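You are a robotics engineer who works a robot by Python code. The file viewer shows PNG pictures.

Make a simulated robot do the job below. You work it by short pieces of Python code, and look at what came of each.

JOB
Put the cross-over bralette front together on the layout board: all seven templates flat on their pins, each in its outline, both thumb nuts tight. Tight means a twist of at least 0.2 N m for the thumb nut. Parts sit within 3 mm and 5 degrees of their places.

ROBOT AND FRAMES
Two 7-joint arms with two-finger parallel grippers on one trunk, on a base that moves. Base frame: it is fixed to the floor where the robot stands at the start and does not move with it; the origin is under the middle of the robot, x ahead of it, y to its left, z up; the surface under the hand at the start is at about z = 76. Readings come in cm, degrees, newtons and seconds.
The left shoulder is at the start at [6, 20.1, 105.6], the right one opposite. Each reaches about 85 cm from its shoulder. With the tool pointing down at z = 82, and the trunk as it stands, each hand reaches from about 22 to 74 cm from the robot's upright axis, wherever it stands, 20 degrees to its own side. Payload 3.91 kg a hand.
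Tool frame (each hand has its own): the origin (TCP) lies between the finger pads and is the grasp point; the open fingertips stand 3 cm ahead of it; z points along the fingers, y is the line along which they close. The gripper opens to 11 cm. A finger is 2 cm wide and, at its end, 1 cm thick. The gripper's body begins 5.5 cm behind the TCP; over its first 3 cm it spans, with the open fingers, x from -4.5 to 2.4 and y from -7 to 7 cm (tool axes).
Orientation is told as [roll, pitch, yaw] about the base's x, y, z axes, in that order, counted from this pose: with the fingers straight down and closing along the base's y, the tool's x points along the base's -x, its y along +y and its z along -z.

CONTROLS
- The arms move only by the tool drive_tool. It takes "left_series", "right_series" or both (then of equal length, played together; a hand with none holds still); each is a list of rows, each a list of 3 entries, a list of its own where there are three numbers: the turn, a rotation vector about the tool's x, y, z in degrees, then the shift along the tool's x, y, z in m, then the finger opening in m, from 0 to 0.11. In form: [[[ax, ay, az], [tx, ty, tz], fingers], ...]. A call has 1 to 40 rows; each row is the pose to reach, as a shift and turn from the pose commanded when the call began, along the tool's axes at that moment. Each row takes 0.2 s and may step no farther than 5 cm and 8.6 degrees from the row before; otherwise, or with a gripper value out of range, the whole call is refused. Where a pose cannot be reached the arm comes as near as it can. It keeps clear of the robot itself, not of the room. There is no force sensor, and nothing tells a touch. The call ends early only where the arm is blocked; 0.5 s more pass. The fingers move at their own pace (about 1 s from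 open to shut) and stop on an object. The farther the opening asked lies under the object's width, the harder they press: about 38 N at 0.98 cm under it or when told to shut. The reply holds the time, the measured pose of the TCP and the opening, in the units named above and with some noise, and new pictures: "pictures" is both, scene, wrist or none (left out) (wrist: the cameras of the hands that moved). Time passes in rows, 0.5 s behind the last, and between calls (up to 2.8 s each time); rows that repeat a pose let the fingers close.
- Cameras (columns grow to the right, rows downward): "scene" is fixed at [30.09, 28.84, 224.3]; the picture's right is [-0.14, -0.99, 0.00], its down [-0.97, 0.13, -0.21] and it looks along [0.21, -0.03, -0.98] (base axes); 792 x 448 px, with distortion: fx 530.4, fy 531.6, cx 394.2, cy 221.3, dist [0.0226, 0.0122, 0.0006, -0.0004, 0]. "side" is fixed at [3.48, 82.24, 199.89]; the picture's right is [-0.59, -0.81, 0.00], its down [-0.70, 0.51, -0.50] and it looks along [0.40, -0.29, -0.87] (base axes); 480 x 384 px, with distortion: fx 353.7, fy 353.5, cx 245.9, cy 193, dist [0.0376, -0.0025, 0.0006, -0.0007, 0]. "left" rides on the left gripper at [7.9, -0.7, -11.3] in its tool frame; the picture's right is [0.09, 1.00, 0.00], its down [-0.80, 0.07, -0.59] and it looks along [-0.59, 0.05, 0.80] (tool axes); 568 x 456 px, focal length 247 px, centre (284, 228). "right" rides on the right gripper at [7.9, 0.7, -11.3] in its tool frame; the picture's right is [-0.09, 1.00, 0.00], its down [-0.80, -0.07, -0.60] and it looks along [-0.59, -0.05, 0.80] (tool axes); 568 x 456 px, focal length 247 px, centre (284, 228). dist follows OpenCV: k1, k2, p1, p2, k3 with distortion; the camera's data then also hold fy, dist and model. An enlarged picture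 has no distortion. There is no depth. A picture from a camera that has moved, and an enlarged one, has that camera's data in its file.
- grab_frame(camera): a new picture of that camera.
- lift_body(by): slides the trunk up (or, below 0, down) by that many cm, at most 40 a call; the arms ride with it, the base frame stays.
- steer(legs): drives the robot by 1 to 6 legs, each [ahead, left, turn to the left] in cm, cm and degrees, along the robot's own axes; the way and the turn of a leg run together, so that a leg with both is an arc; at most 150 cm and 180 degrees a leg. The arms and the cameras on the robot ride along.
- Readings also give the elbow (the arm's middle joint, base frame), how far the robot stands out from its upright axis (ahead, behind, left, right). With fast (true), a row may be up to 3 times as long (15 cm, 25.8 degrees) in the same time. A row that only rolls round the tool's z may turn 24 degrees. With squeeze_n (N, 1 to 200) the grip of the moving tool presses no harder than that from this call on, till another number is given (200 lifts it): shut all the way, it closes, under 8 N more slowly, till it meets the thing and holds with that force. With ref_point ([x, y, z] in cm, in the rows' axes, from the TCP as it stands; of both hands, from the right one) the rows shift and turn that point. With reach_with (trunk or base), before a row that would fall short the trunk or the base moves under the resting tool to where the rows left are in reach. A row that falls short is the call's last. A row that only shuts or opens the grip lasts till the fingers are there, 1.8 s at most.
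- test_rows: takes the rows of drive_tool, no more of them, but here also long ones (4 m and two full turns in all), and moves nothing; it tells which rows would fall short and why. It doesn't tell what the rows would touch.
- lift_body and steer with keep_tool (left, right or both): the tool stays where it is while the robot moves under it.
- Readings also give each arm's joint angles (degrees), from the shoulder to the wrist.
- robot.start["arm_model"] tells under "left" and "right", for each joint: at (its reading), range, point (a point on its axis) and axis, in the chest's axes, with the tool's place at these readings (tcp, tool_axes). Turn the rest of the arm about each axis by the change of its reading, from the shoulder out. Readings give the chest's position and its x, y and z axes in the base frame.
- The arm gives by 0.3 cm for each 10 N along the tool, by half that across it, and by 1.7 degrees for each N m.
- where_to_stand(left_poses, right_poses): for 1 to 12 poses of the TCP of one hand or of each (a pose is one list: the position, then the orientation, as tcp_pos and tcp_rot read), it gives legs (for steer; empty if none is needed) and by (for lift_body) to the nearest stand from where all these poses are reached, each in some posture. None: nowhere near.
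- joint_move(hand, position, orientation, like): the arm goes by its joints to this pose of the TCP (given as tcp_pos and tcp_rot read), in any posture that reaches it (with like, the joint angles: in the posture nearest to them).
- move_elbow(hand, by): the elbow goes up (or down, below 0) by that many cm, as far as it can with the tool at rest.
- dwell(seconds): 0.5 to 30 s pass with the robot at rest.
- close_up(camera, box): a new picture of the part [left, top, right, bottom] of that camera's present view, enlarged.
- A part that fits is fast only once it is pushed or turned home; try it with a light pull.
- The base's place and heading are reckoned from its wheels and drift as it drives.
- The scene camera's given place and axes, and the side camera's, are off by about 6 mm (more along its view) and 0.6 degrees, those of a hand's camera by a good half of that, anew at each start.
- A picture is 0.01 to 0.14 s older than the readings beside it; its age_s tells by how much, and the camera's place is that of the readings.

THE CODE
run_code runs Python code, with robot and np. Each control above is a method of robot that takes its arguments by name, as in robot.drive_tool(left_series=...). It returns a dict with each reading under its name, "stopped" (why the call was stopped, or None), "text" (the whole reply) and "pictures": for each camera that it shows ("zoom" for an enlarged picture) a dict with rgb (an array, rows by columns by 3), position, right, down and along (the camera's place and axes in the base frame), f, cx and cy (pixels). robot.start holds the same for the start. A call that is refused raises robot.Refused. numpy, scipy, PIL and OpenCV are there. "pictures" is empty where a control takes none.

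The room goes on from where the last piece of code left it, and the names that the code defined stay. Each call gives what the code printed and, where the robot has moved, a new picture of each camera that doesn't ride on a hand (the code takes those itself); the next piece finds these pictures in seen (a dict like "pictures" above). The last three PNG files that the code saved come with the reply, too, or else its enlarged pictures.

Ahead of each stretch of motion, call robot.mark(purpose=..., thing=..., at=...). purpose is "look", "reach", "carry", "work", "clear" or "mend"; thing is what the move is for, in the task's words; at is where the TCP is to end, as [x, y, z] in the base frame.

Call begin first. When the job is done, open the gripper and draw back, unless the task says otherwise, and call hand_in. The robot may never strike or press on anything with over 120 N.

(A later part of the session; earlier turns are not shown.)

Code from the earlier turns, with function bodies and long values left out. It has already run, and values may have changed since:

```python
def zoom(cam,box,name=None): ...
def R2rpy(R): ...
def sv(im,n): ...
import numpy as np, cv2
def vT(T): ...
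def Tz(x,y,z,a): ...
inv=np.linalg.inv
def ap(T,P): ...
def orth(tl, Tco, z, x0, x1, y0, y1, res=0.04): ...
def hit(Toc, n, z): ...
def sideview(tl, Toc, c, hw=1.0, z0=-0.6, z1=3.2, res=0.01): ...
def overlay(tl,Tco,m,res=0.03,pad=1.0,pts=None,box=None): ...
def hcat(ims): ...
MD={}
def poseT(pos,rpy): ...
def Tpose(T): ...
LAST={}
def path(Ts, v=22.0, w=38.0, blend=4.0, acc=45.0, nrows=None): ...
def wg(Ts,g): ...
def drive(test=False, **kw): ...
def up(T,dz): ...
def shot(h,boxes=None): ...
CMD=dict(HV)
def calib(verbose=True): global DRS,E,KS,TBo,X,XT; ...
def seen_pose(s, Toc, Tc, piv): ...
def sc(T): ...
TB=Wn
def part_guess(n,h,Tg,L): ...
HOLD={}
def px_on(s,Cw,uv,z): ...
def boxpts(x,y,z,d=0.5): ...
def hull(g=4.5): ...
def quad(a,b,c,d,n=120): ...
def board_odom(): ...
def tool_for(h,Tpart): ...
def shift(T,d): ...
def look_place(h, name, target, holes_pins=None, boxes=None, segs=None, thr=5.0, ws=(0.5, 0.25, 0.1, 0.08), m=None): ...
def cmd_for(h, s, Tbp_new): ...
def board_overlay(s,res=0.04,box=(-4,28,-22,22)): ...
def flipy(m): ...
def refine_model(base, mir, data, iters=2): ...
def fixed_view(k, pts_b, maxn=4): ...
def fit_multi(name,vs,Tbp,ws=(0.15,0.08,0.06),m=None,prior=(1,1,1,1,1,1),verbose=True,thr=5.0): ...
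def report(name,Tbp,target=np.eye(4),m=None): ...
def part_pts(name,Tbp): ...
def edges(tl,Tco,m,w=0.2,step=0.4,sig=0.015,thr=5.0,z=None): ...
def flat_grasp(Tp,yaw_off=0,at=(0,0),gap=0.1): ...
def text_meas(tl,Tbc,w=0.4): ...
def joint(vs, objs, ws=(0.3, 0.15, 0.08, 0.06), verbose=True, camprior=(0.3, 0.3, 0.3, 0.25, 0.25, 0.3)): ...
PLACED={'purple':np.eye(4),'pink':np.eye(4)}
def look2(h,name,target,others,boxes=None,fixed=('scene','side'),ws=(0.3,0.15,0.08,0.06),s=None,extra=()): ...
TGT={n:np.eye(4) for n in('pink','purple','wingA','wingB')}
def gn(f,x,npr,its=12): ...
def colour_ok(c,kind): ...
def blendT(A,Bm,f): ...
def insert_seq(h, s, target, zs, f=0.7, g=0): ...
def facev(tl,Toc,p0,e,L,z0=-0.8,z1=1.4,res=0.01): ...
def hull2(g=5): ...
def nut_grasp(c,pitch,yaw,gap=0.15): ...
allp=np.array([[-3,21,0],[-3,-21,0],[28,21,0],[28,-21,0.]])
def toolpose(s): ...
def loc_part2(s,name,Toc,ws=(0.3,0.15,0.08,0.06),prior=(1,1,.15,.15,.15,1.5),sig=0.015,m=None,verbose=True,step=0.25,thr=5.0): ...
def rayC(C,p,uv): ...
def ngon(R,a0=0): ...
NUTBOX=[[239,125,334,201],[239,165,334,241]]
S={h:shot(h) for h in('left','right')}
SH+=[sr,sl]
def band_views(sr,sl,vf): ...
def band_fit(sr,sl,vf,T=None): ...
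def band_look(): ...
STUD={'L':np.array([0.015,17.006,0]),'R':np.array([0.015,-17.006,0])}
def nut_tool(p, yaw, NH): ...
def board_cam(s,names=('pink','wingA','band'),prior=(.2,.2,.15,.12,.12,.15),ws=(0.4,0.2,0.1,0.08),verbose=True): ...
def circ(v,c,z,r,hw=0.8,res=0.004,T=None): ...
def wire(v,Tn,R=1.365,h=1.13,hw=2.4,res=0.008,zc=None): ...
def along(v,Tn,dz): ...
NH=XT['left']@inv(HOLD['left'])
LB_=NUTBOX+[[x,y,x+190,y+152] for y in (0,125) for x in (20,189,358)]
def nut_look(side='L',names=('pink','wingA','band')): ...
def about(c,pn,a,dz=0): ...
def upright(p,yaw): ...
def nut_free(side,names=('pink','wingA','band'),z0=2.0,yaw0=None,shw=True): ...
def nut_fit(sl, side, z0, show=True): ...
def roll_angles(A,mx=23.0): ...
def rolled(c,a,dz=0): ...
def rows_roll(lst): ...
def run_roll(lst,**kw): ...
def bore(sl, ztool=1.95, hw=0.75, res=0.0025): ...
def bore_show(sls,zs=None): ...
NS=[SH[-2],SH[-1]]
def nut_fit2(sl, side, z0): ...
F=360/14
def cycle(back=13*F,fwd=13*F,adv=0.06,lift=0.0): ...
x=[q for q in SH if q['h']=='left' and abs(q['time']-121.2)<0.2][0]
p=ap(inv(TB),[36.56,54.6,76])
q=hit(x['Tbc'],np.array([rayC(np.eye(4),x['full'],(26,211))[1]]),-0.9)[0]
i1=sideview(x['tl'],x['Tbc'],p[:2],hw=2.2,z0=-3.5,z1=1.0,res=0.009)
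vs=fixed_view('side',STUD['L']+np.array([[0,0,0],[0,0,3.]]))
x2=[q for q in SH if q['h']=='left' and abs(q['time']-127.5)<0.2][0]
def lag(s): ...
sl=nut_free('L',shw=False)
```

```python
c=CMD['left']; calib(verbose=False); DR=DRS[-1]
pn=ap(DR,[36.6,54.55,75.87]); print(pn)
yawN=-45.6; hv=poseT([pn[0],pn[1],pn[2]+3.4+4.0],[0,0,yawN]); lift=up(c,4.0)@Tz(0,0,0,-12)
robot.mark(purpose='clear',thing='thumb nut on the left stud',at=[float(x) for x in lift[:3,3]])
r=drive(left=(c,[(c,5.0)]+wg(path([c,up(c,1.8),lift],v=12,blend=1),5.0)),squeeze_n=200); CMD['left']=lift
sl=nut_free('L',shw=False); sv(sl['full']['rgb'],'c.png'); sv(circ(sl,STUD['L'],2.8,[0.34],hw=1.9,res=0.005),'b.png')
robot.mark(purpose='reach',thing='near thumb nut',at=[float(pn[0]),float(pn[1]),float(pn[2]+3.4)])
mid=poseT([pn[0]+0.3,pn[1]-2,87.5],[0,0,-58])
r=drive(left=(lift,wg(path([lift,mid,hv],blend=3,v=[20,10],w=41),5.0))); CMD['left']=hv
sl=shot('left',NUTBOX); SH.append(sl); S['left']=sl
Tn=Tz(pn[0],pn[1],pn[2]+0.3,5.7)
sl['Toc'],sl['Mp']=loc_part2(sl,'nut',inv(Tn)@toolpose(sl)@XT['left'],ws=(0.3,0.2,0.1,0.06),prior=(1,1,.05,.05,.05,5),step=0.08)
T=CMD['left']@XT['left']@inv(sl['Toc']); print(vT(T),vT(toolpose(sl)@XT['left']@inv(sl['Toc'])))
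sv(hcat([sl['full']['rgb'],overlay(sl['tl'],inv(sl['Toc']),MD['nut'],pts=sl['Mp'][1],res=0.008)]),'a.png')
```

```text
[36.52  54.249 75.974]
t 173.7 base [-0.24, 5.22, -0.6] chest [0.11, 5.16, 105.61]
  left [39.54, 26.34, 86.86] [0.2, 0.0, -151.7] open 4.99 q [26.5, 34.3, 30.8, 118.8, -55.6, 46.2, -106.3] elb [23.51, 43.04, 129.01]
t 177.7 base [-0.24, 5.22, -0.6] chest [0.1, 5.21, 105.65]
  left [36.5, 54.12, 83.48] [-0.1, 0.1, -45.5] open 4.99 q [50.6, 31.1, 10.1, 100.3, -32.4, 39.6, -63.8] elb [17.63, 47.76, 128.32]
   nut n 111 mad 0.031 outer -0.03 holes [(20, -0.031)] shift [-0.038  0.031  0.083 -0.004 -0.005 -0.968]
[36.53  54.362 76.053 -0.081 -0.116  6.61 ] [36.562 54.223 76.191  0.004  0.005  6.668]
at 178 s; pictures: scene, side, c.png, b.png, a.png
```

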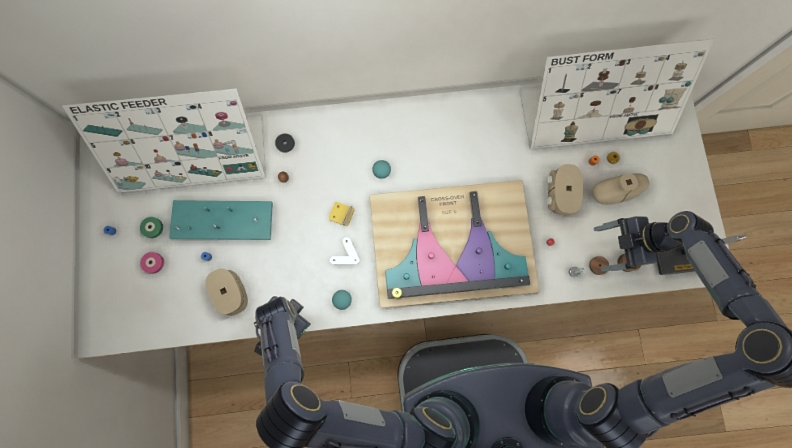

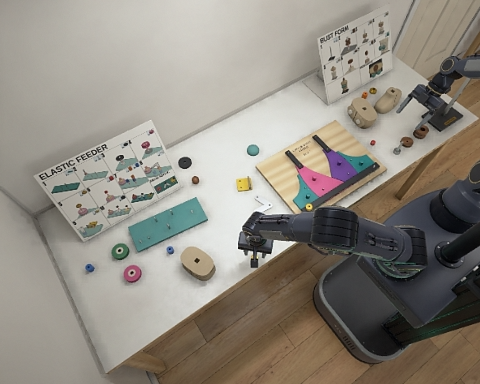

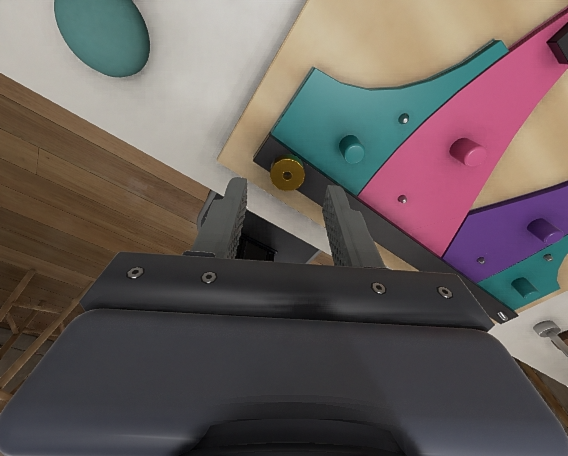

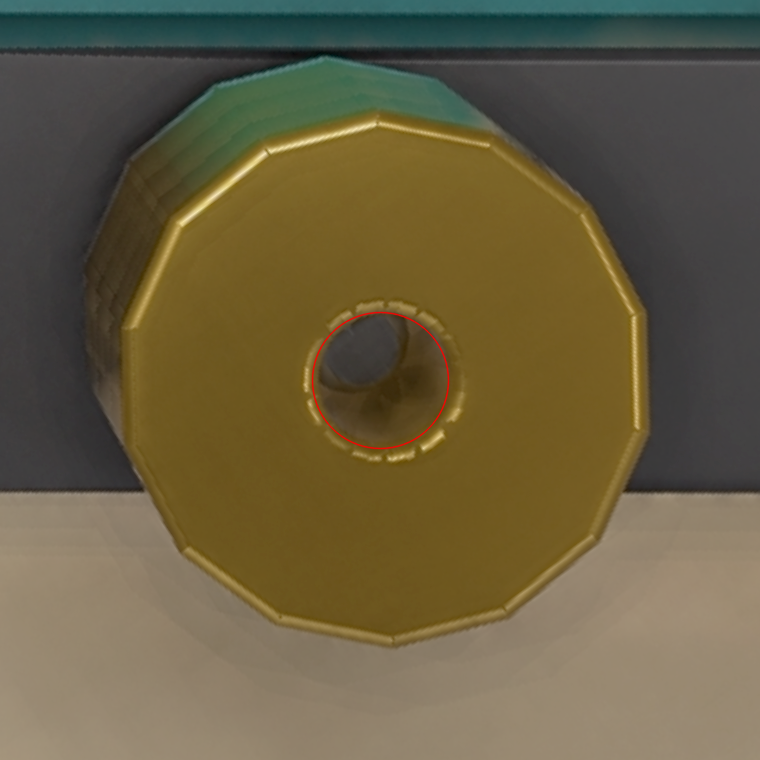

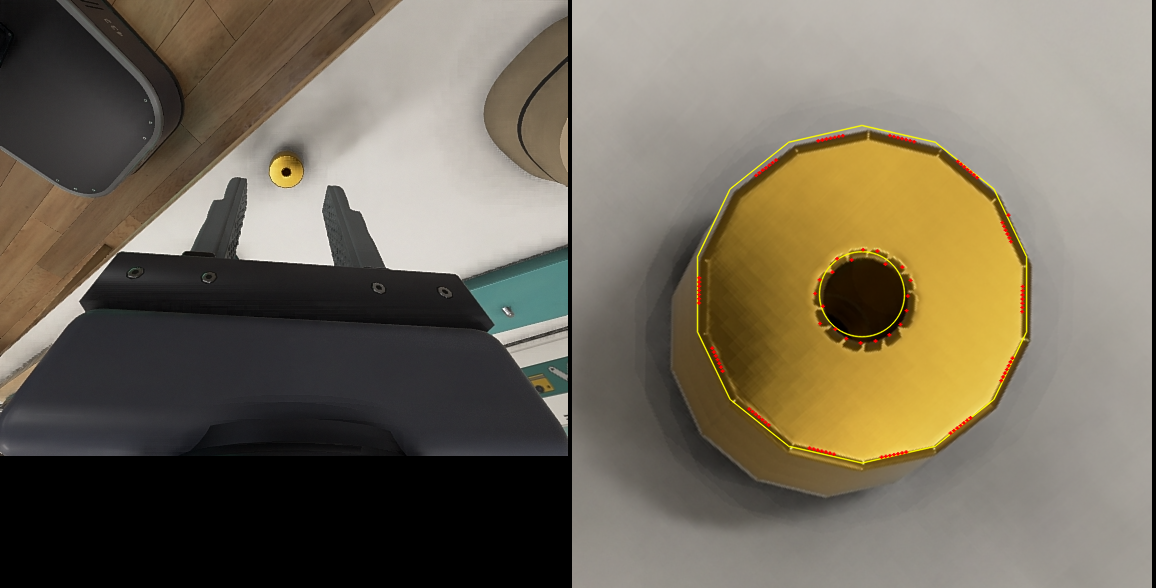

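```python
VS2=[fixed_view(k,allp) for k in('scene','side')]
val={'wingA':lambda q,K:(q[:,0]>2.2)&((q[:,1]>12.6)|(q[:,0]>12)|(K<0)),'wingB':lambda q,K:(q[:,0]>2.2)&((q[:,1]<-12.6)|(q[:,0]>12)|(K<0)),'pink':lambda q,K:(q[:,0]>2.2)&((q[:,1]<8.5)|(q[:,0]>15)),'purple':lambda q,K:(q[:,0]>2.2)&((q[:,1]>-8.5)|(q[:,0]>15)),'band':lambda q,K:(K>=0)&(abs(q[:,1]-17)>2)}
for v in VS2: v['valid']=val
O,Me=joint(VS2,{n:(PLACED[n],(.2,.2,.2,.3,.3,1)) for n in PLACED},ws=(0.15,0.1))
for n in O: report(n,O[n],TGT[n])
sv(orth(VS2[0]['tl'],inv(VS2[0]['Tbc']),0.6,-4,29,-23,23,0.04),'b.png')
g=poseT([36.50,54.33,79.3],[0,0,-45.3])
r=drive(left=(CMD['left'],wg(path([CMD['left'],g],v=8,nrows=4),5.0)+[(g,0)]*2)); CMD['left']=g
sl=shot('left',NUTBOX); SH.append(sl); S['left']=sl
sv(hcat([sl['tl'][2]['rgb'],bore_show([sl])]),'a.png')
```

```text
{('scene', 'purple'): (24, 0.025), ('scene', 'pink'): (80, 0.02), ('scene', 'wingA'): (71, 0.026), ('scene', 'strap1'): (112, 0.03), ('scene', 'strap2'): (78, 0.01), ('scene', 'wingB'): (74, 0.006), ('scene', 'band'): (133, 0.003), ('side', 'purple'): (55, 0.008), ('side', 'pink'): (90, 0.01), ('side', 'wingA'): (71, 0.018), ('side', 'strap1'): (112, 0.016), ('side', 'strap2'): (112, 0.021), ('side', 'wingB'): (77, 0.009), ('side', 'band'): (246, 0.025)}
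purple rel [-0.006 -0.039 -0.065 -0.046  0.003  0.178] holes off [[0.016, 0.015, -0.06], [0.014, -0.028, -0.06]]
pink rel [-0.067  0.056  0.052 -0.081 -0.068 -0.174] holes off [[-0.045, 0.003, 0.063], [-0.047, 0.045, 0.047]]
wingA rel [-0.02   0.    -0.032 -0.064 -0.058 -0.342] holes off [[0.052, -0.047, -0.038], [0.082, -0.0, -0.051]]
strap1 rel [-0.041 -0.049 -0.026  0.145  0.02   0.02 ] holes off [[-0.041, -0.048, -0.027], [-0.041, -0.051, -0.025]]
strap2 rel [-0.042  0.072  0.009  0.107  0.077 -0.189] holes off [[-0.042, 0.059, 0.004], [-0.042, 0.085, 0.014]]
wingB rel [ 0.086  0.015 -0.09  -0.067 -0.004 -0.061] holes off [[0.073, 0.007, -0.075], [0.068, 0.015, -0.07]]
band rel [ 0.025  0.121  0.055  0.104  0.149 -0.338] holes off [[0.126, 0.121, 0.085], [-0.075, 0.121, 0.024]]
t 179.8 base [-0.24, 5.22, -0.6] chest [0.2, 5.2, 105.66]
  left [36.56, 54.25, 79.45] [0.1, -0.1, -45.4] open 2.54 q [50.6, 36.8, 7.9, 99.3, -34.6, 34.3, -62.4] elb [19.5, 49.1, 125.73]
at 180 s; pictures: scene, side, b.png, a.png
```

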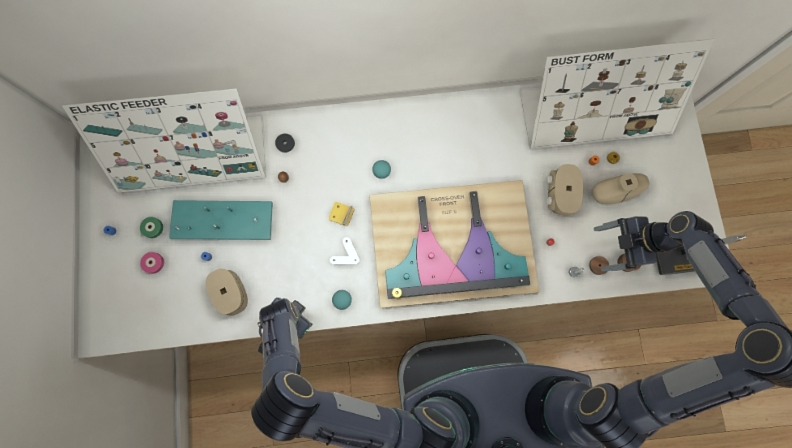

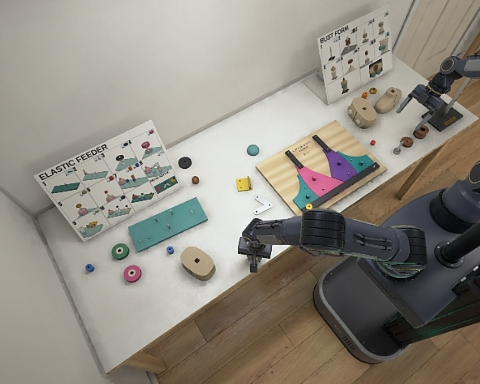

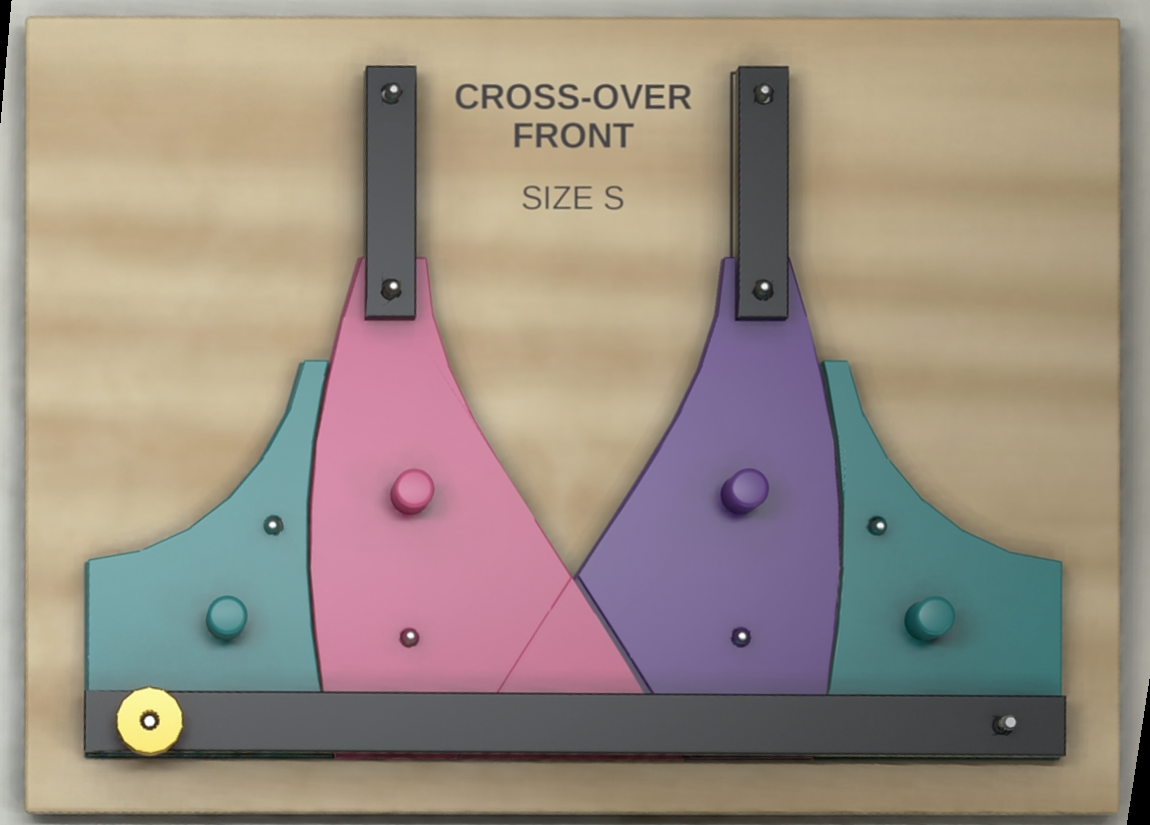

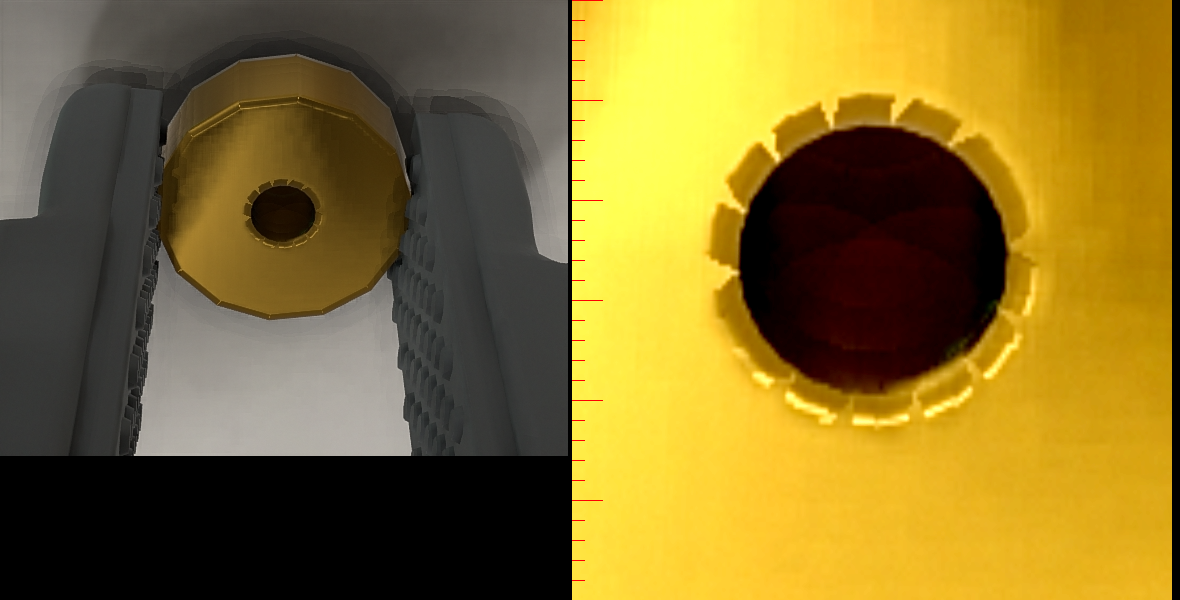

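```python
import inspect
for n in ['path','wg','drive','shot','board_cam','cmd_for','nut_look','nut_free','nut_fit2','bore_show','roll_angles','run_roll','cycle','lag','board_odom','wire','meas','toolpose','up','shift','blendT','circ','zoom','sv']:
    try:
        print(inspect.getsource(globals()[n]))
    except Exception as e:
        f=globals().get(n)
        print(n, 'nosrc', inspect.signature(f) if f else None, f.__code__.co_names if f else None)
print(STUD, HOLD['left'], NH)
print(Tpose(CMD['left']), Tpose(CMD['right']))
```

```text
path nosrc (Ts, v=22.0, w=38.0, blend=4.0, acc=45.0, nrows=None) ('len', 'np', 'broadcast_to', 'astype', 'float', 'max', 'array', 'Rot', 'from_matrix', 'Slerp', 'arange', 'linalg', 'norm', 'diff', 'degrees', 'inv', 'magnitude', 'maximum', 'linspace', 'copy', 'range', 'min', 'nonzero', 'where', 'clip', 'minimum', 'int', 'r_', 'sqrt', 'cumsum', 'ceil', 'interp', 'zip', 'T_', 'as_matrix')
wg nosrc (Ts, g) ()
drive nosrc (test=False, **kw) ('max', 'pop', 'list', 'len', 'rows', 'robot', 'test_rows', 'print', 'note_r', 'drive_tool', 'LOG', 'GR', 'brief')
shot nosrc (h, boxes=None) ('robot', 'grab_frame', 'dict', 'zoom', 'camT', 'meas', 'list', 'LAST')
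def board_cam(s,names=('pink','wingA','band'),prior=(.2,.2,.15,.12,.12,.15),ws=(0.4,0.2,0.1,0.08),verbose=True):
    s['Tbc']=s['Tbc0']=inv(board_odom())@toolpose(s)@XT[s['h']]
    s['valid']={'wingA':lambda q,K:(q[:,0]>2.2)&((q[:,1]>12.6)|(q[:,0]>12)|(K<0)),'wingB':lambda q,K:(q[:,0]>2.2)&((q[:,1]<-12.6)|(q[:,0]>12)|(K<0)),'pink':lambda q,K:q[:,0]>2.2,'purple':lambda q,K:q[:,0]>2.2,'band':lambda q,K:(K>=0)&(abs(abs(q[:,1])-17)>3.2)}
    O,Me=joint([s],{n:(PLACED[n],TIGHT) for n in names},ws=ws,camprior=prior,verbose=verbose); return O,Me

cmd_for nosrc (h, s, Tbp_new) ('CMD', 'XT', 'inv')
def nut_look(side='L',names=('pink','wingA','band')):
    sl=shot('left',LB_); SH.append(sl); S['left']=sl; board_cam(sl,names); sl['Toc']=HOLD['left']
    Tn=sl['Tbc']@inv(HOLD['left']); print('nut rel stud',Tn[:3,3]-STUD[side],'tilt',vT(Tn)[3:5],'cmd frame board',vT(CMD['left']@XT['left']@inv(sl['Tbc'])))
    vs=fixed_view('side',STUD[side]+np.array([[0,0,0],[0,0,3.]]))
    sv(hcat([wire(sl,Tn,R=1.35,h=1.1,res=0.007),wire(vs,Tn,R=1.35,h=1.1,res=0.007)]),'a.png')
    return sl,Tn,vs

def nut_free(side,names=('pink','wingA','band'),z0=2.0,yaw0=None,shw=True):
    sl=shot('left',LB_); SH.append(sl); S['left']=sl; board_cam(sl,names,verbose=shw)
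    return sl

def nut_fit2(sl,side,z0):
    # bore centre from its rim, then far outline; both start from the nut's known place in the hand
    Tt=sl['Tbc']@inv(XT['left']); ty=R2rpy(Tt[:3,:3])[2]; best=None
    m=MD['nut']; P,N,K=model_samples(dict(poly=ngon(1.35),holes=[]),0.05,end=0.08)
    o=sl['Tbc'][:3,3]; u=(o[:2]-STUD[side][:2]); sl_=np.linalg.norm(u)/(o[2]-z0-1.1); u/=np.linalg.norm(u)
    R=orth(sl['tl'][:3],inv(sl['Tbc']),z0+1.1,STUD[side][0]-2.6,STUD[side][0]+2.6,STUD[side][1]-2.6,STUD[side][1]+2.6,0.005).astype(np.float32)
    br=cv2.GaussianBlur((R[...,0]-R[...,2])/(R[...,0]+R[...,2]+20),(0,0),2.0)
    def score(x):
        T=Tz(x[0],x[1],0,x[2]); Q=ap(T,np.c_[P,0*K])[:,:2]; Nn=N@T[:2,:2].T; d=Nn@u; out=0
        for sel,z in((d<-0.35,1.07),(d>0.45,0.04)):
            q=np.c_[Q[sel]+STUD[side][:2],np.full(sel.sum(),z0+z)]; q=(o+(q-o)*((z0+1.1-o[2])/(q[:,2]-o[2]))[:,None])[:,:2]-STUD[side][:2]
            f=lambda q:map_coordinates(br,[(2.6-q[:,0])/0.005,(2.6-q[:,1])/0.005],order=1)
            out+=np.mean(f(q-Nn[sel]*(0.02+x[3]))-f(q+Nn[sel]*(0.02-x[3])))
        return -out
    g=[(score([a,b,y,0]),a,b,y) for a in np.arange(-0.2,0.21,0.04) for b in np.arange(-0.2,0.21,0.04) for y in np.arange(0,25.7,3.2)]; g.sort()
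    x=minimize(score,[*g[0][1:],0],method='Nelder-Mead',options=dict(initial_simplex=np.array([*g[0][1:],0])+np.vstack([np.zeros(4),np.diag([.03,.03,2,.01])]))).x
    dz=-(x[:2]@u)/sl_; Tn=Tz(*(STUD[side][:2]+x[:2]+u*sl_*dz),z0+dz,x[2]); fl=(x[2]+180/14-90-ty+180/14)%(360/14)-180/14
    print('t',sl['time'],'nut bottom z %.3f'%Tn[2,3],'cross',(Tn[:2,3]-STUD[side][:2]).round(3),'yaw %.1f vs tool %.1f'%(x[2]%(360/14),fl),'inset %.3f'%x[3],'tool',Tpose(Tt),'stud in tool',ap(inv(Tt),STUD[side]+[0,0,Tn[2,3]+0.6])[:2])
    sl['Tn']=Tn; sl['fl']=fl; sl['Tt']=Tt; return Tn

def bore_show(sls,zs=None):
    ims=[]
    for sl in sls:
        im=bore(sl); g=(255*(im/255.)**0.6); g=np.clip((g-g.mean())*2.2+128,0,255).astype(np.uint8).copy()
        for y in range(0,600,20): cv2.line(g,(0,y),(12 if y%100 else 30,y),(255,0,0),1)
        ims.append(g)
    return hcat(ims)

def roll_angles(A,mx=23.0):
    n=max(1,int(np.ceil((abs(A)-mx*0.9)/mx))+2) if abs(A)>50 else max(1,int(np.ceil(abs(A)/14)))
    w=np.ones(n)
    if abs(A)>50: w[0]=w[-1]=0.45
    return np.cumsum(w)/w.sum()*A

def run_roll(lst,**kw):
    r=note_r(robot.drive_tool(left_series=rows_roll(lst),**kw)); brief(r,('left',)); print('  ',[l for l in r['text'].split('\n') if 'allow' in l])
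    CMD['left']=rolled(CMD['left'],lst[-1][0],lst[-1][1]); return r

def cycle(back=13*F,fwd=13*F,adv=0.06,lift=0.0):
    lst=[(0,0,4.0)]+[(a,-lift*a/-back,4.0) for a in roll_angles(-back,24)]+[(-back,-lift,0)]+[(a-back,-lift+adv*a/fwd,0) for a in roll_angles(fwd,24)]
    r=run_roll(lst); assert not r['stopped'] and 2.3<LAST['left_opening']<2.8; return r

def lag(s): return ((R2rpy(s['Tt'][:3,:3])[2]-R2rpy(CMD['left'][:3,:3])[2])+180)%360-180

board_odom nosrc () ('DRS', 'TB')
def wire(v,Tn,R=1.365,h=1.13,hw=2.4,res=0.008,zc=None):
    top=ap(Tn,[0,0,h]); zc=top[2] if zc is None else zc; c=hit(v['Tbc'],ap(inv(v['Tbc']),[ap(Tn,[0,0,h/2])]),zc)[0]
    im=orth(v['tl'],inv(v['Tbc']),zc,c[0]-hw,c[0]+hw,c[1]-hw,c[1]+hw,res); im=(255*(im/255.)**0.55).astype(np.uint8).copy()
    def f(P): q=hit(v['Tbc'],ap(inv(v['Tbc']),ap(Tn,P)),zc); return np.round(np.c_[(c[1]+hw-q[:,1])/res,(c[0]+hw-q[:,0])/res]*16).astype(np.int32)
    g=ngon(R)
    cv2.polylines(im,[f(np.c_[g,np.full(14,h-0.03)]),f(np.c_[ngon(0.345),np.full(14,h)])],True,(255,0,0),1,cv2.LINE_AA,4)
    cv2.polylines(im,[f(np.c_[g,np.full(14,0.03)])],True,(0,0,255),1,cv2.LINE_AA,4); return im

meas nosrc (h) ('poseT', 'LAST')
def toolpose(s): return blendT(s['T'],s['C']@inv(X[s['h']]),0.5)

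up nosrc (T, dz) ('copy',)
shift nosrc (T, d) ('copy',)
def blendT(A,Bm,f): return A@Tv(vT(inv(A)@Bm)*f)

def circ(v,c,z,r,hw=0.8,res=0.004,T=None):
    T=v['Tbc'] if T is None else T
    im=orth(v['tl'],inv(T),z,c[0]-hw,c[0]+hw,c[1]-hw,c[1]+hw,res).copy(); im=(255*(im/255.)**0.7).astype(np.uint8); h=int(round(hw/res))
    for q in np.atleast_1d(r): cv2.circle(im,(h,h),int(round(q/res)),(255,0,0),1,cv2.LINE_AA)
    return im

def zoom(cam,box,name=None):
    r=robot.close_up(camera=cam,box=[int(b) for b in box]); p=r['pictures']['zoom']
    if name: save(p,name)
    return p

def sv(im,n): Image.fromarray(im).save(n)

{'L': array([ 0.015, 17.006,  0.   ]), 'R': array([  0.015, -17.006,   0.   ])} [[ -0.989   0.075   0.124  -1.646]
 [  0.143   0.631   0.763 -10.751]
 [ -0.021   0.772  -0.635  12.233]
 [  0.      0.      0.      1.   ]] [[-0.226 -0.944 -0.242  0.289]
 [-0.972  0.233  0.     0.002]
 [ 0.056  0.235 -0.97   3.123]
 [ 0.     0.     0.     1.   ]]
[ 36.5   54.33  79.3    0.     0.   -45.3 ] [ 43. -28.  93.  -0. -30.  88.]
at 180 s; pictures: none, as the robot has not moved
```

```python
for s in SH:
    Tt=s['Tbc']@inv(XT['left'])
    print(s['time'], 'tool in board',Tpose(Tt),'meas',Tpose(s['T']), 'Tn' in s and s['Tn'][:3,3].round(2), s.get('fl'))
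print(LAST['left_joints'] if 'left_joints' in LAST else LAST.keys())
print(LAST['text'] if 'text' in LAST else '')
print(Tpose(board_odom()), vT(board_odom()))
print(ap(board_odom(),STUD['R']),ap(board_odom(),STUD['L']))
am=robot.start['arm_model']['left']
print(am)
sl=shot('left',LB_); sv(sl['rgb'],'a.png')
sv(robot.grab_frame(camera='scene')['pictures']['scene']['rgb'],'b.png')
sv(robot.grab_frame(camera='side')['pictures']['side']['rgb'],'c.png')
```

```text
1.6 tool in board [ 4.982 46.77  28.323 -0.2    0.199  1.294] meas [ 45.67  56.3  106.46   0.     0.1   -0.3 ] False None
1.6 tool in board [16.966  1.614 32.24  -0.043  0.46  -9.299] meas [ 56.25  10.55 110.49   0.     0.    -0.2 ] False None
Traceback (most recent call last):
  File "code98", line 2, in <module>
    Tt=s['Tbc']@inv(XT['left'])
       ~^^^^^^^
KeyError: 'Tbc'
at 180 s; pictures: none, as the robot has not moved
```

```python
for s in SH:
    if 'Tbc' not in s or s['time']<125: continue
    Tt=s['Tbc']@inv(XT['left'])
    print(s['time'],s['h'], 'tool in board',Tpose(Tt),'meas',Tpose(s['T']), 'Tn' in s and s['Tn'][:3,3].round(2), s.get('fl'))
print({k:v for k,v in LAST.items() if k not in('pictures','text')})
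print(Tpose(board_odom()), vT(board_odom()))
print(ap(board_odom(),STUD['R']),ap(board_odom(),STUD['L']))
am=robot.start['arm_model']['left']
print(am)
sl=shot('left',LB_); sv(sl['rgb'] if 'rgb' in sl else sl['tl'][-1]['rgb'],'a.png')
sv(robot.grab_frame(camera='scene')['pictures']['scene']['rgb'],'b.png')
sv(robot.grab_frame(camera='side')['pictures']['side']['rgb'],'c.png')
```

```text
127.5 left tool in board [ -0.463  16.875   5.111  -0.335 -14.278  17.096] meas [ 39.15  26.17  83.15  -0.2  -14.3   15.1 ] False None
130.4 left tool in board [ -0.054  17.012   5.151   0.049   0.049 147.873] meas [ 39.41  26.37  83.09   0.1    0.1  145.8 ] [-0.   16.97  2.17] -2.5996879212822215
135.0 left tool in board [   0.019   16.963    4.997    0.054   -0.279 -155.462] meas [  39.57   26.07   82.99    0.2    -0.3  -157.5 ] [ 0.03 16.98  2.05] 1.0903214380240094
139.1 left tool in board [   0.026   17.075    5.123    0.029   -0.157 -179.214] meas [ 39.5   26.37  83.07   0.1   -0.1  178.7 ] [ 0.01 17.01  2.11] -1.1154771334471612
143.7 left tool in board [   0.036   17.007    4.928    0.201    0.045 -154.011] meas [  39.55   26.24   83.04    0.3     0.   -155.9 ] [ 0.02 17.    1.96] 5.7512202353757935
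152.6 left tool in board [   0.062   16.987    4.868   -0.059   -0.072 -153.876] meas [  39.57   26.24   82.99    0.1    -0.1  -155.9 ] [ 0.03 16.99  1.86] 5.14124367904385
161.6 left tool in board [   0.217   17.07     4.825    0.106    0.124 -153.881] meas [  39.68   26.3    82.83    0.3     0.1  -155.9 ] [ 0.03 16.99  1.78] 7.372648612353313
170.8 left tool in board [   0.06    16.982    4.789   -0.09     0.198 -153.219] meas [  39.59   26.21   82.81    0.1     0.2  -155.4 ] [ 0.03 16.98  1.75] 1.3598848703848425
171.9 left tool in board [   0.14    17.033    4.851    0.066    0.151 -160.814] meas [  39.75   26.15   82.89    0.3     0.2  -162.8 ] [ 0.02 17.    1.79] 7.491711409210115
173.7 left tool in board [   0.024   17.127    8.801   -0.006    0.047 -149.69 ] meas [  39.54   26.34   86.86    0.2     0.   -151.7 ] False None
{'stopped': None, 'time': 179.8, 'left_tcp_pos': [36.56, 54.25, 79.45], 'left_tcp_rot': [0.1, -0.1, -45.4], 'left_opening': 2.54, 'left_joint angles': [50.6, 36.8, 7.9, 99.3, -34.6, 34.3, -62.4], 'left_elbow': [19.5, 49.1, 125.73], 'right_tcp_pos': [42.9, -27.77, 93.16], 'right_tcp_rot': [-0.3, -30.2, 88.1], 'right_opening': 9.07, 'right_joint angles': [44.9, 29.2, 23.1, 96.1, -1.6, 60.0, -112.1], 'right_elbow': [17.34, -36.31, 129.3], 'trunk travel left (down, up)': [-50.0, 9.0], 'robot x, y, heading': [-0.24, 5.22, -0.6], 'stands out': [49.3, 28.7, 56.9, 48.8], 'chest position': [0.2, 5.2, 105.66], 'chest axes': [[0.9999, -0.0129, -0.0016], [0.0129, 0.9999, -0.0002], [0.0016, 0.0002, 1.0]], 'arm_model': {'left': {'at': [23.89, -0.52, -0.97, 102.47, -19.29, 70.37, -19.55], 'range': [[-129.0, 129.0], [-84.0, 118.0], [-147.0, 147.0], [2.0, 152.0], [-164.0, 164.0], [-115.0, 115.0], [-172.0, 172.0]], 'point': [[5.88, 14.55, -15.08], [5.86, 20.05,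 0.05], [5.76, 23.49, 9.59], [5.53, 31.5, 31.85], [14.4, 34.65, 28.51], [33.24, 41.35, 21.43], [33.25, 41.35, 14.43]], 'axis': [[-0.0013, 0.3421, 0.9397], [-0.4046, 0.8591, -0.3134], [0.0096, -0.3386, -0.9409], [-0.4199, 0.8525, -0.3112], [-0.8882, -0.3156, 0.334], [-0.3347, 0.9423, 0.0003], [-0.0018, -0.0009, 1.0]], 'slides': [False, False, False, False, False, False, False], 'tcp': [33.28, 41.36, 0.93], 'tool_axes': [[-1.0, -0.0001, -0.0018], [-0.0001, 1.0, 0.0009], [0.0018, 0.0009, -1.0]]}, 'right': {'at': [-42.44, 28.8, -15.52, 83.39, -10.41, 78.52, 31.09], 'range': [[-129.0, 129.0], [-84.0, 118.0], [-147.0, 147.0], [2.0, 152.0], [-164.0, 164.0], [-115.0, 115.0], [-172.0, 172.0]], 'point': [[5.88, -14.7, -15.1], [5.86, -20.23, 0.01], [9.45, -20.19, 9.5], [17.83, -20.09, 31.62], [26.21, -15.03, 29.65], [44.02, -4.29, 25.47], [44.04, -4.29, 18.47]], 'axis': [[0.0013, 0.3437, -0.9391], [-0.6752, 0.6931, 0.2527], [0.3543, 0.0041, 0.9352], [-0.4774, 0.8607, 0.177], [0.8396, 0.5062, -0.1971], [-0.5164, 0.8564, -0.0001], [0.0017, 0.0009, -1.0]], 'slides': [False, False, False, False, False, False, False], 'tcp': [44.06, -4.28, 4.97], 'tool_axes': [[-1.0, 0.0001, -0.0017], [0.0001, 1.0, 0.0009], [0.0017, 0.0009, -1.0]]}}, "left joints allow a turn about the tool's z of": [130.0, -310.0], "right joints allow a turn about the tool's z of": [330.0, -110.0]}
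[  39.005    9.107   78.042 -180.       0.     178.05 ] [39.005  9.107 78.042  0.     0.    -1.95 ]
[38.441 -7.89  78.042] [39.598 26.103 78.042]
{'at': [23.89, -0.52, -0.97, 102.47, -19.29, 70.37, -19.55], 'range': [[-129.0, 129.0], [-84.0, 118.0], [-147.0, 147.0], [2.0, 152.0], [-164.0, 164.0], [-115.0, 115.0], [-172.0, 172.0]], 'point': [[5.88, 14.55, -15.08], [5.86, 20.05, 0.05], [5.76, 23.49, 9.59], [5.53, 31.5, 31.85], [14.4, 34.65, 28.51], [33.24, 41.35, 21.43], [33.25, 41.35, 14.43]], 'axis': [[-0.0013, 0.3421, 0.9397], [-0.4046, 0.8591, -0.3134], [0.0096, -0.3386, -0.9409], [-0.4199, 0.8525, -0.3112], [-0.8882, -0.3156, 0.334], [-0.3347, 0.9423, 0.0003], [-0.0018, -0.0009, 1.0]], 'slides': [False, False, False, False, False, False, False], 'tcp': [33.28, 41.36, 0.93], 'tool_axes': [[-1.0, -0.0001, -0.0018], [-0.0001, 1.0, 0.0009], [0.0018, 0.0009, -1.0]]}
at 180 s; pictures: a.png, b.png, c.png
```

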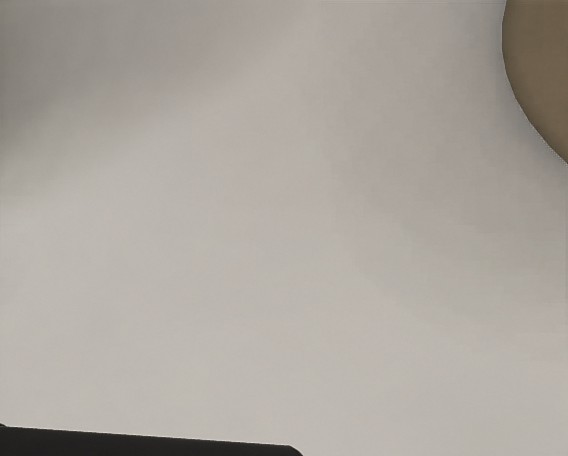

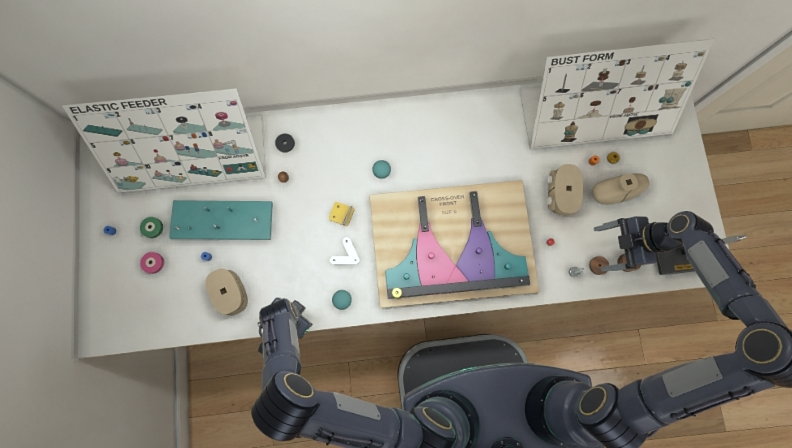

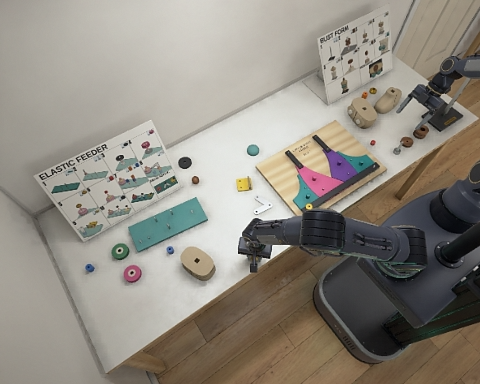

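```python
def carry_seq(yaw):
    T0=CMD['left']
    y0=-45.3; 
    P=[T0,up(T0,7.0),poseT([36.9,42,88.0],[0,0,y0+(yaw-y0)*0.2]),poseT([37.6,18,88.0],[0,0,y0+(yaw-y0)*0.58]),poseT([38.45,-7.75,88.0],[0,0,yaw]),poseT([38.45,-7.75,86.6],[0,0,yaw])]
    return path(P,v=22,w=40,blend=3.0)
for yaw in (130,150):
    Ts=carry_seq(yaw); print(yaw,len(Ts))
    try:
        r=drive(test=True,left=(CMD['left'],wg(Ts,0)))
    except Exception as e: print(e)
print([Tpose(T).round(1).tolist() for T in carry_seq(130)])
```

```text
130 27
27 rows: every row is in reach
150 29
29 rows: every row is in reach
[[36.5, 54.3, 80.1, 0.0, 0.0, -45.3], [36.5, 54.3, 82.7, 0.0, 0.0, -45.3], [36.5, 53.6, 85.6, 0.0, 0.0, -45.3], [36.6, 51.7, 86.7, 0.0, 0.0, -37.7], [36.7, 48.9, 87.0, 0.0, 0.0, -30.0], [36.8, 46.2, 87.4, 0.0, 0.0, -22.2], [36.9, 43.5, 87.8, 0.0, 0.0, -14.5], [36.9, 40.8, 88.0, 0.0, 0.0, -6.8], [37.0, 38.0, 88.0, 0.0, 0.0, 1.0], [37.1, 35.2, 88.0, 0.0, 0.0, 8.7], [37.2, 32.4, 88.0, 0.0, 0.0, 16.4], [37.3, 29.6, 88.0, 0.0, 0.0, 24.1], [37.3, 26.8, 88.0, 0.0, 0.0, 31.9], [37.4, 24.0, 88.0, 0.0, 0.0, 39.6], [37.5, 21.3, 88.0, 0.0, 0.0, 47.3], [37.6, 18.5, 88.0, 0.0, 0.0, 55.1], [37.7, 15.8, 88.0, 0.0, 0.0, 62.8], [37.8, 13.1, 88.0, 0.0, 0.0, 70.5], [37.9, 10.3, 88.0, 0.0, 0.0, 78.3], [37.9, 7.6, 88.0, 0.0, 0.0, 86.0], [38.0, 4.9, 88.0, 0.0, 0.0, 93.7], [38.1, 2.2, 88.0, 0.0, 0.0, 101.5], [38.2, -0.5, 88.0, 0.0, 0.0, 109.2], [38.3, -3.2, 88.0, 0.0, 0.0, 116.9], [38.4, -5.8, 88.0, 0.0, 0.0, 124.6], [38.4, -7.5, 87.4, 0.0, 0.0, 130.0], [38.4, -7.8, 86.6, 0.0, 0.0, 130.0]]
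at 180 s; pictures: scene, side
```

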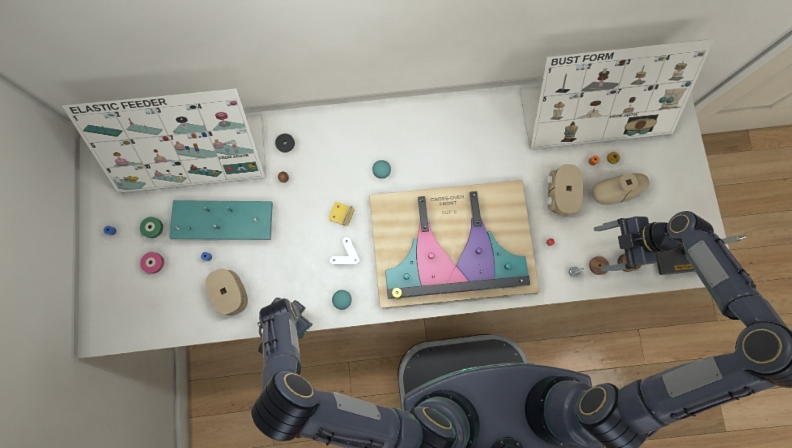

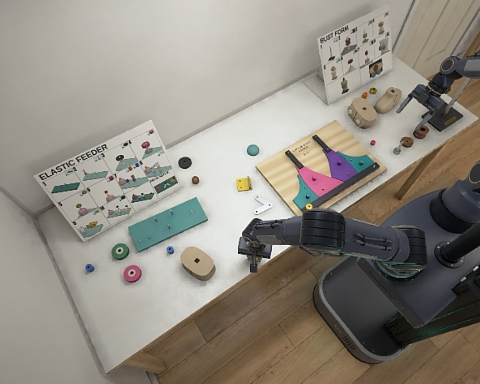

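```python
Ts=carry_seq(140)
robot.mark(purpose='carry',thing='second thumb nut, to the right stud',at=[38.45,-7.75,86.6])
r=drive(left=(CMD['left'],wg(Ts,0))); CMD['left']=Ts[-1]
print([l for l in r['text'].split('\n') if 'allow' in l], LAST['left_joint angles'], LAST["left joints allow a turn about the tool's z of"])
sl=shot('left',LB_); SH.append(sl); S['left']=sl
print(sl.keys(), LB_, NUTBOX)
sv(robot.grab_frame(camera='left')['pictures']['left']['rgb'],'a.png')
sv(bore_show([sl]),'b.png')
```

```text
t 186.6 base [-0.24, 5.22, -0.6] chest [0.04, 5.0, 105.72]
  left [38.27, -7.78, 86.54] [-0.1, 0.0, 140.0] open 2.54 q [-66.5, 65.4, -33.5, 90.3, 22.9, 46.8, 169.2] elb [18.02, 3.36, 128.69]
["left joints allow a turn about the tool's z of: [360.0, -30.0]"] [-66.5, 65.4, -33.5, 90.3, 22.9, 46.8, 169.2] [360.0, -30.0]
dict_keys(['h', 'full', 'tl', 'C', 'T', 'base', 'time']) [[239, 125, 334, 201], [239, 165, 334, 241], [20, 0, 210, 152], [189, 0, 379, 152], [358, 0, 548, 152], [20, 125, 210, 277], [189, 125, 379, 277], [358, 125, 548, 277]] [[239, 125, 334, 201], [239, 165, 334, 241]]
at 187 s; pictures: scene, side, a.png, b.png
```

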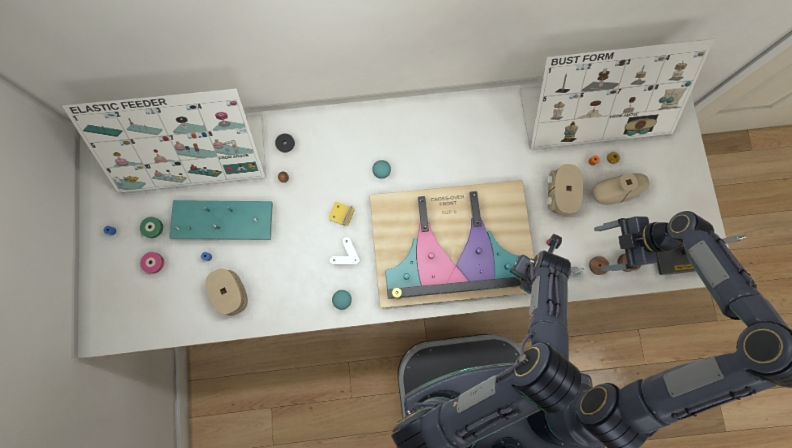

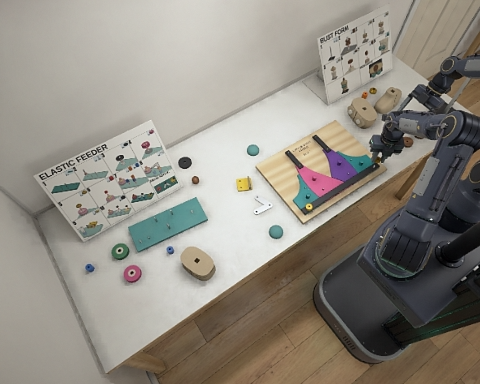

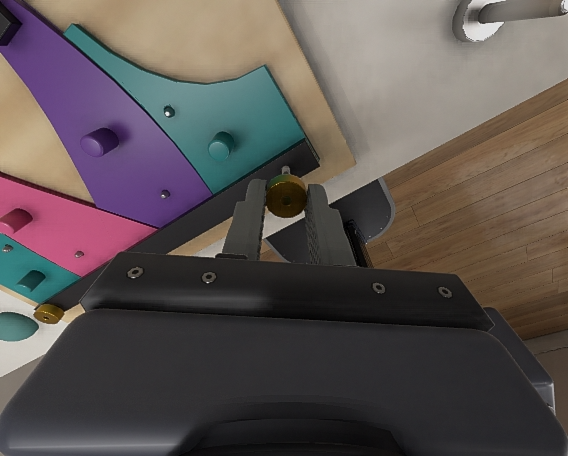

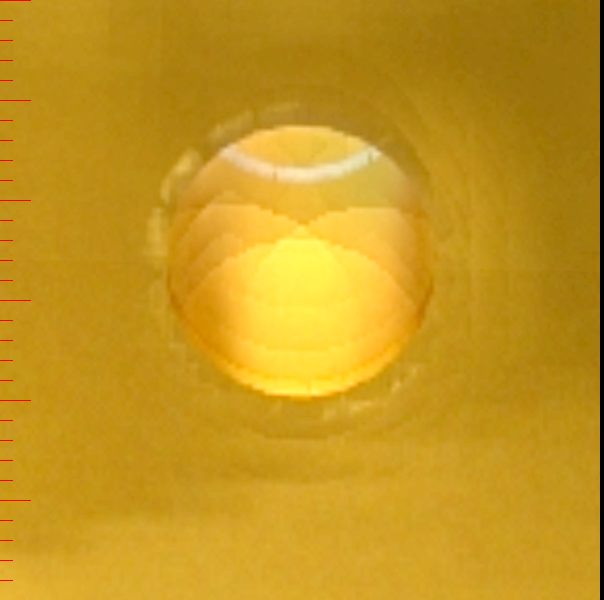

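```python
O,Me=board_cam(sl,('purple','wingB','band','pink'))
Tt=sl['Tbc']@inv(XT['left']); print('tool in board',Tpose(Tt))
print('stud tip in tool',ap(inv(Tt),STUD['R']+[0,0,2.3]), 'cmd frame board',vT(CMD['left']@XT['left']@inv(sl['Tbc'])))
z=zoom('left',[239,150,334,226]); sv(z['rgb'],'a.png')
sv(hcat([circ(sl,STUD['R'],2.3,[0.3,0.2]),circ(sl,STUD['R'],1.4,[0.3,0.38])]),'b.png')
sr=shot('right',[[285,160,365,224]]); sv(sr['tl'][0]['rgb'],'c.png')
```

```text
{('left', 'lines'): (7, 0.002), ('left', 'purple'): (83, 0.006), ('left', 'wingB'): (51, 0.011), ('left', 'band'): (121, 0.013), ('left', 'pink'): (76, 0.006)}
   cam left [-0.02  -0.136 -0.206 -0.036  0.143 -0.164]
tool in board [  0.109 -17.069   8.595  -0.133   0.038 142.122]
stud tip in tool [-0.117  0.022  6.294] cmd frame board [38.956  9.3   77.981 -0.079  0.114 -2.122]
at 187 s; pictures: a.png, b.png, c.png
```

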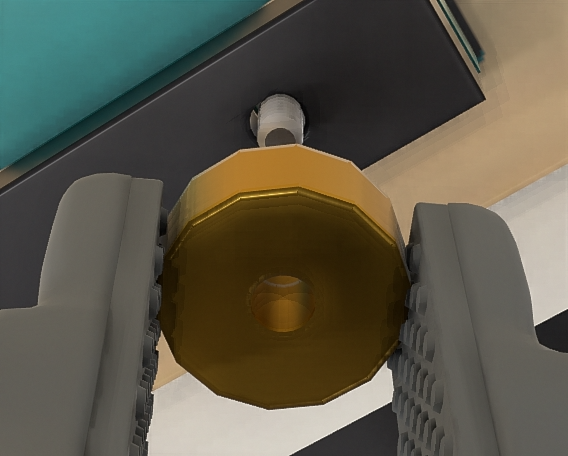

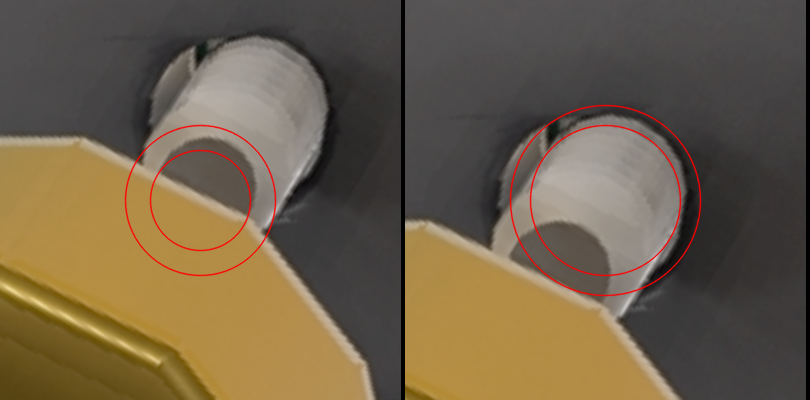

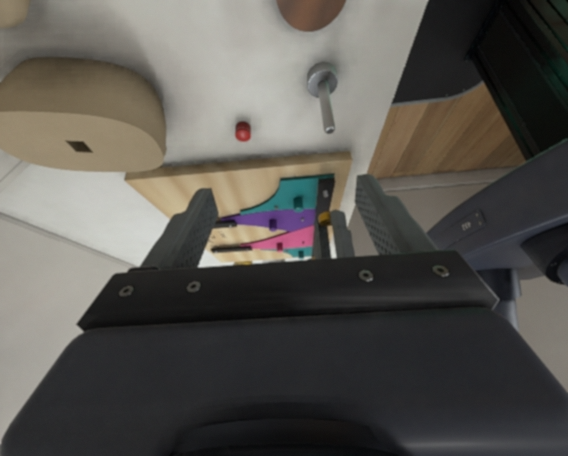

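```python
print(len(sr['tl']),[t['rgb'].shape for t in sr['tl']], len(sl['tl']))
z=zoom('right',[280,165,375,241]); sv(z['rgb'],'a.png')
sr=shot('right',[[280,165,375,241],[200,165,295,241],[240,190,335,266],[100,140,290,292]])
O,Me=board_cam(sr,('purple','wingB','band','pink'),prior=(.3,.3,.3,.3,.3,.3),ws=(0.6,0.4,0.2,0.1))
Tn=Tt@poseT([0,0,0],[0,0,0])@np.eye(4)
Tn=Tz(*ap(Tt,[0.02,0,3.2]),0)
sv(hcat([wire(sl,Tn,R=1.35,h=1.1,res=0.008),wire(sr,Tn,R=1.35,h=1.1,res=0.008)]),'b.png')
sv(hcat([circ(sr,STUD['R'],2.3,[0.3,0.2],hw=1.2),circ(sr,STUD['R'],1.4,[0.3,0.38],hw=1.2)]),'c.png')
print(sr['Tbc'][:3,3])
```

```text
2 [(456, 568, 3), (456, 568, 3)] 9
   {('right', 'text'): (8, 0.011), ('right', 'purple'): (81, 0.006), ('right', 'wingB'): (77, 0.007), ('right', 'band'): (74, 0.014), ('right', 'pink'): (116, 0.012)}
   cam right [-0.083  0.054  0.056  0.117  0.088 -0.019]
[  4.512 -49.267  20.922]
at 187 s; pictures: a.png, b.png, c.png
```

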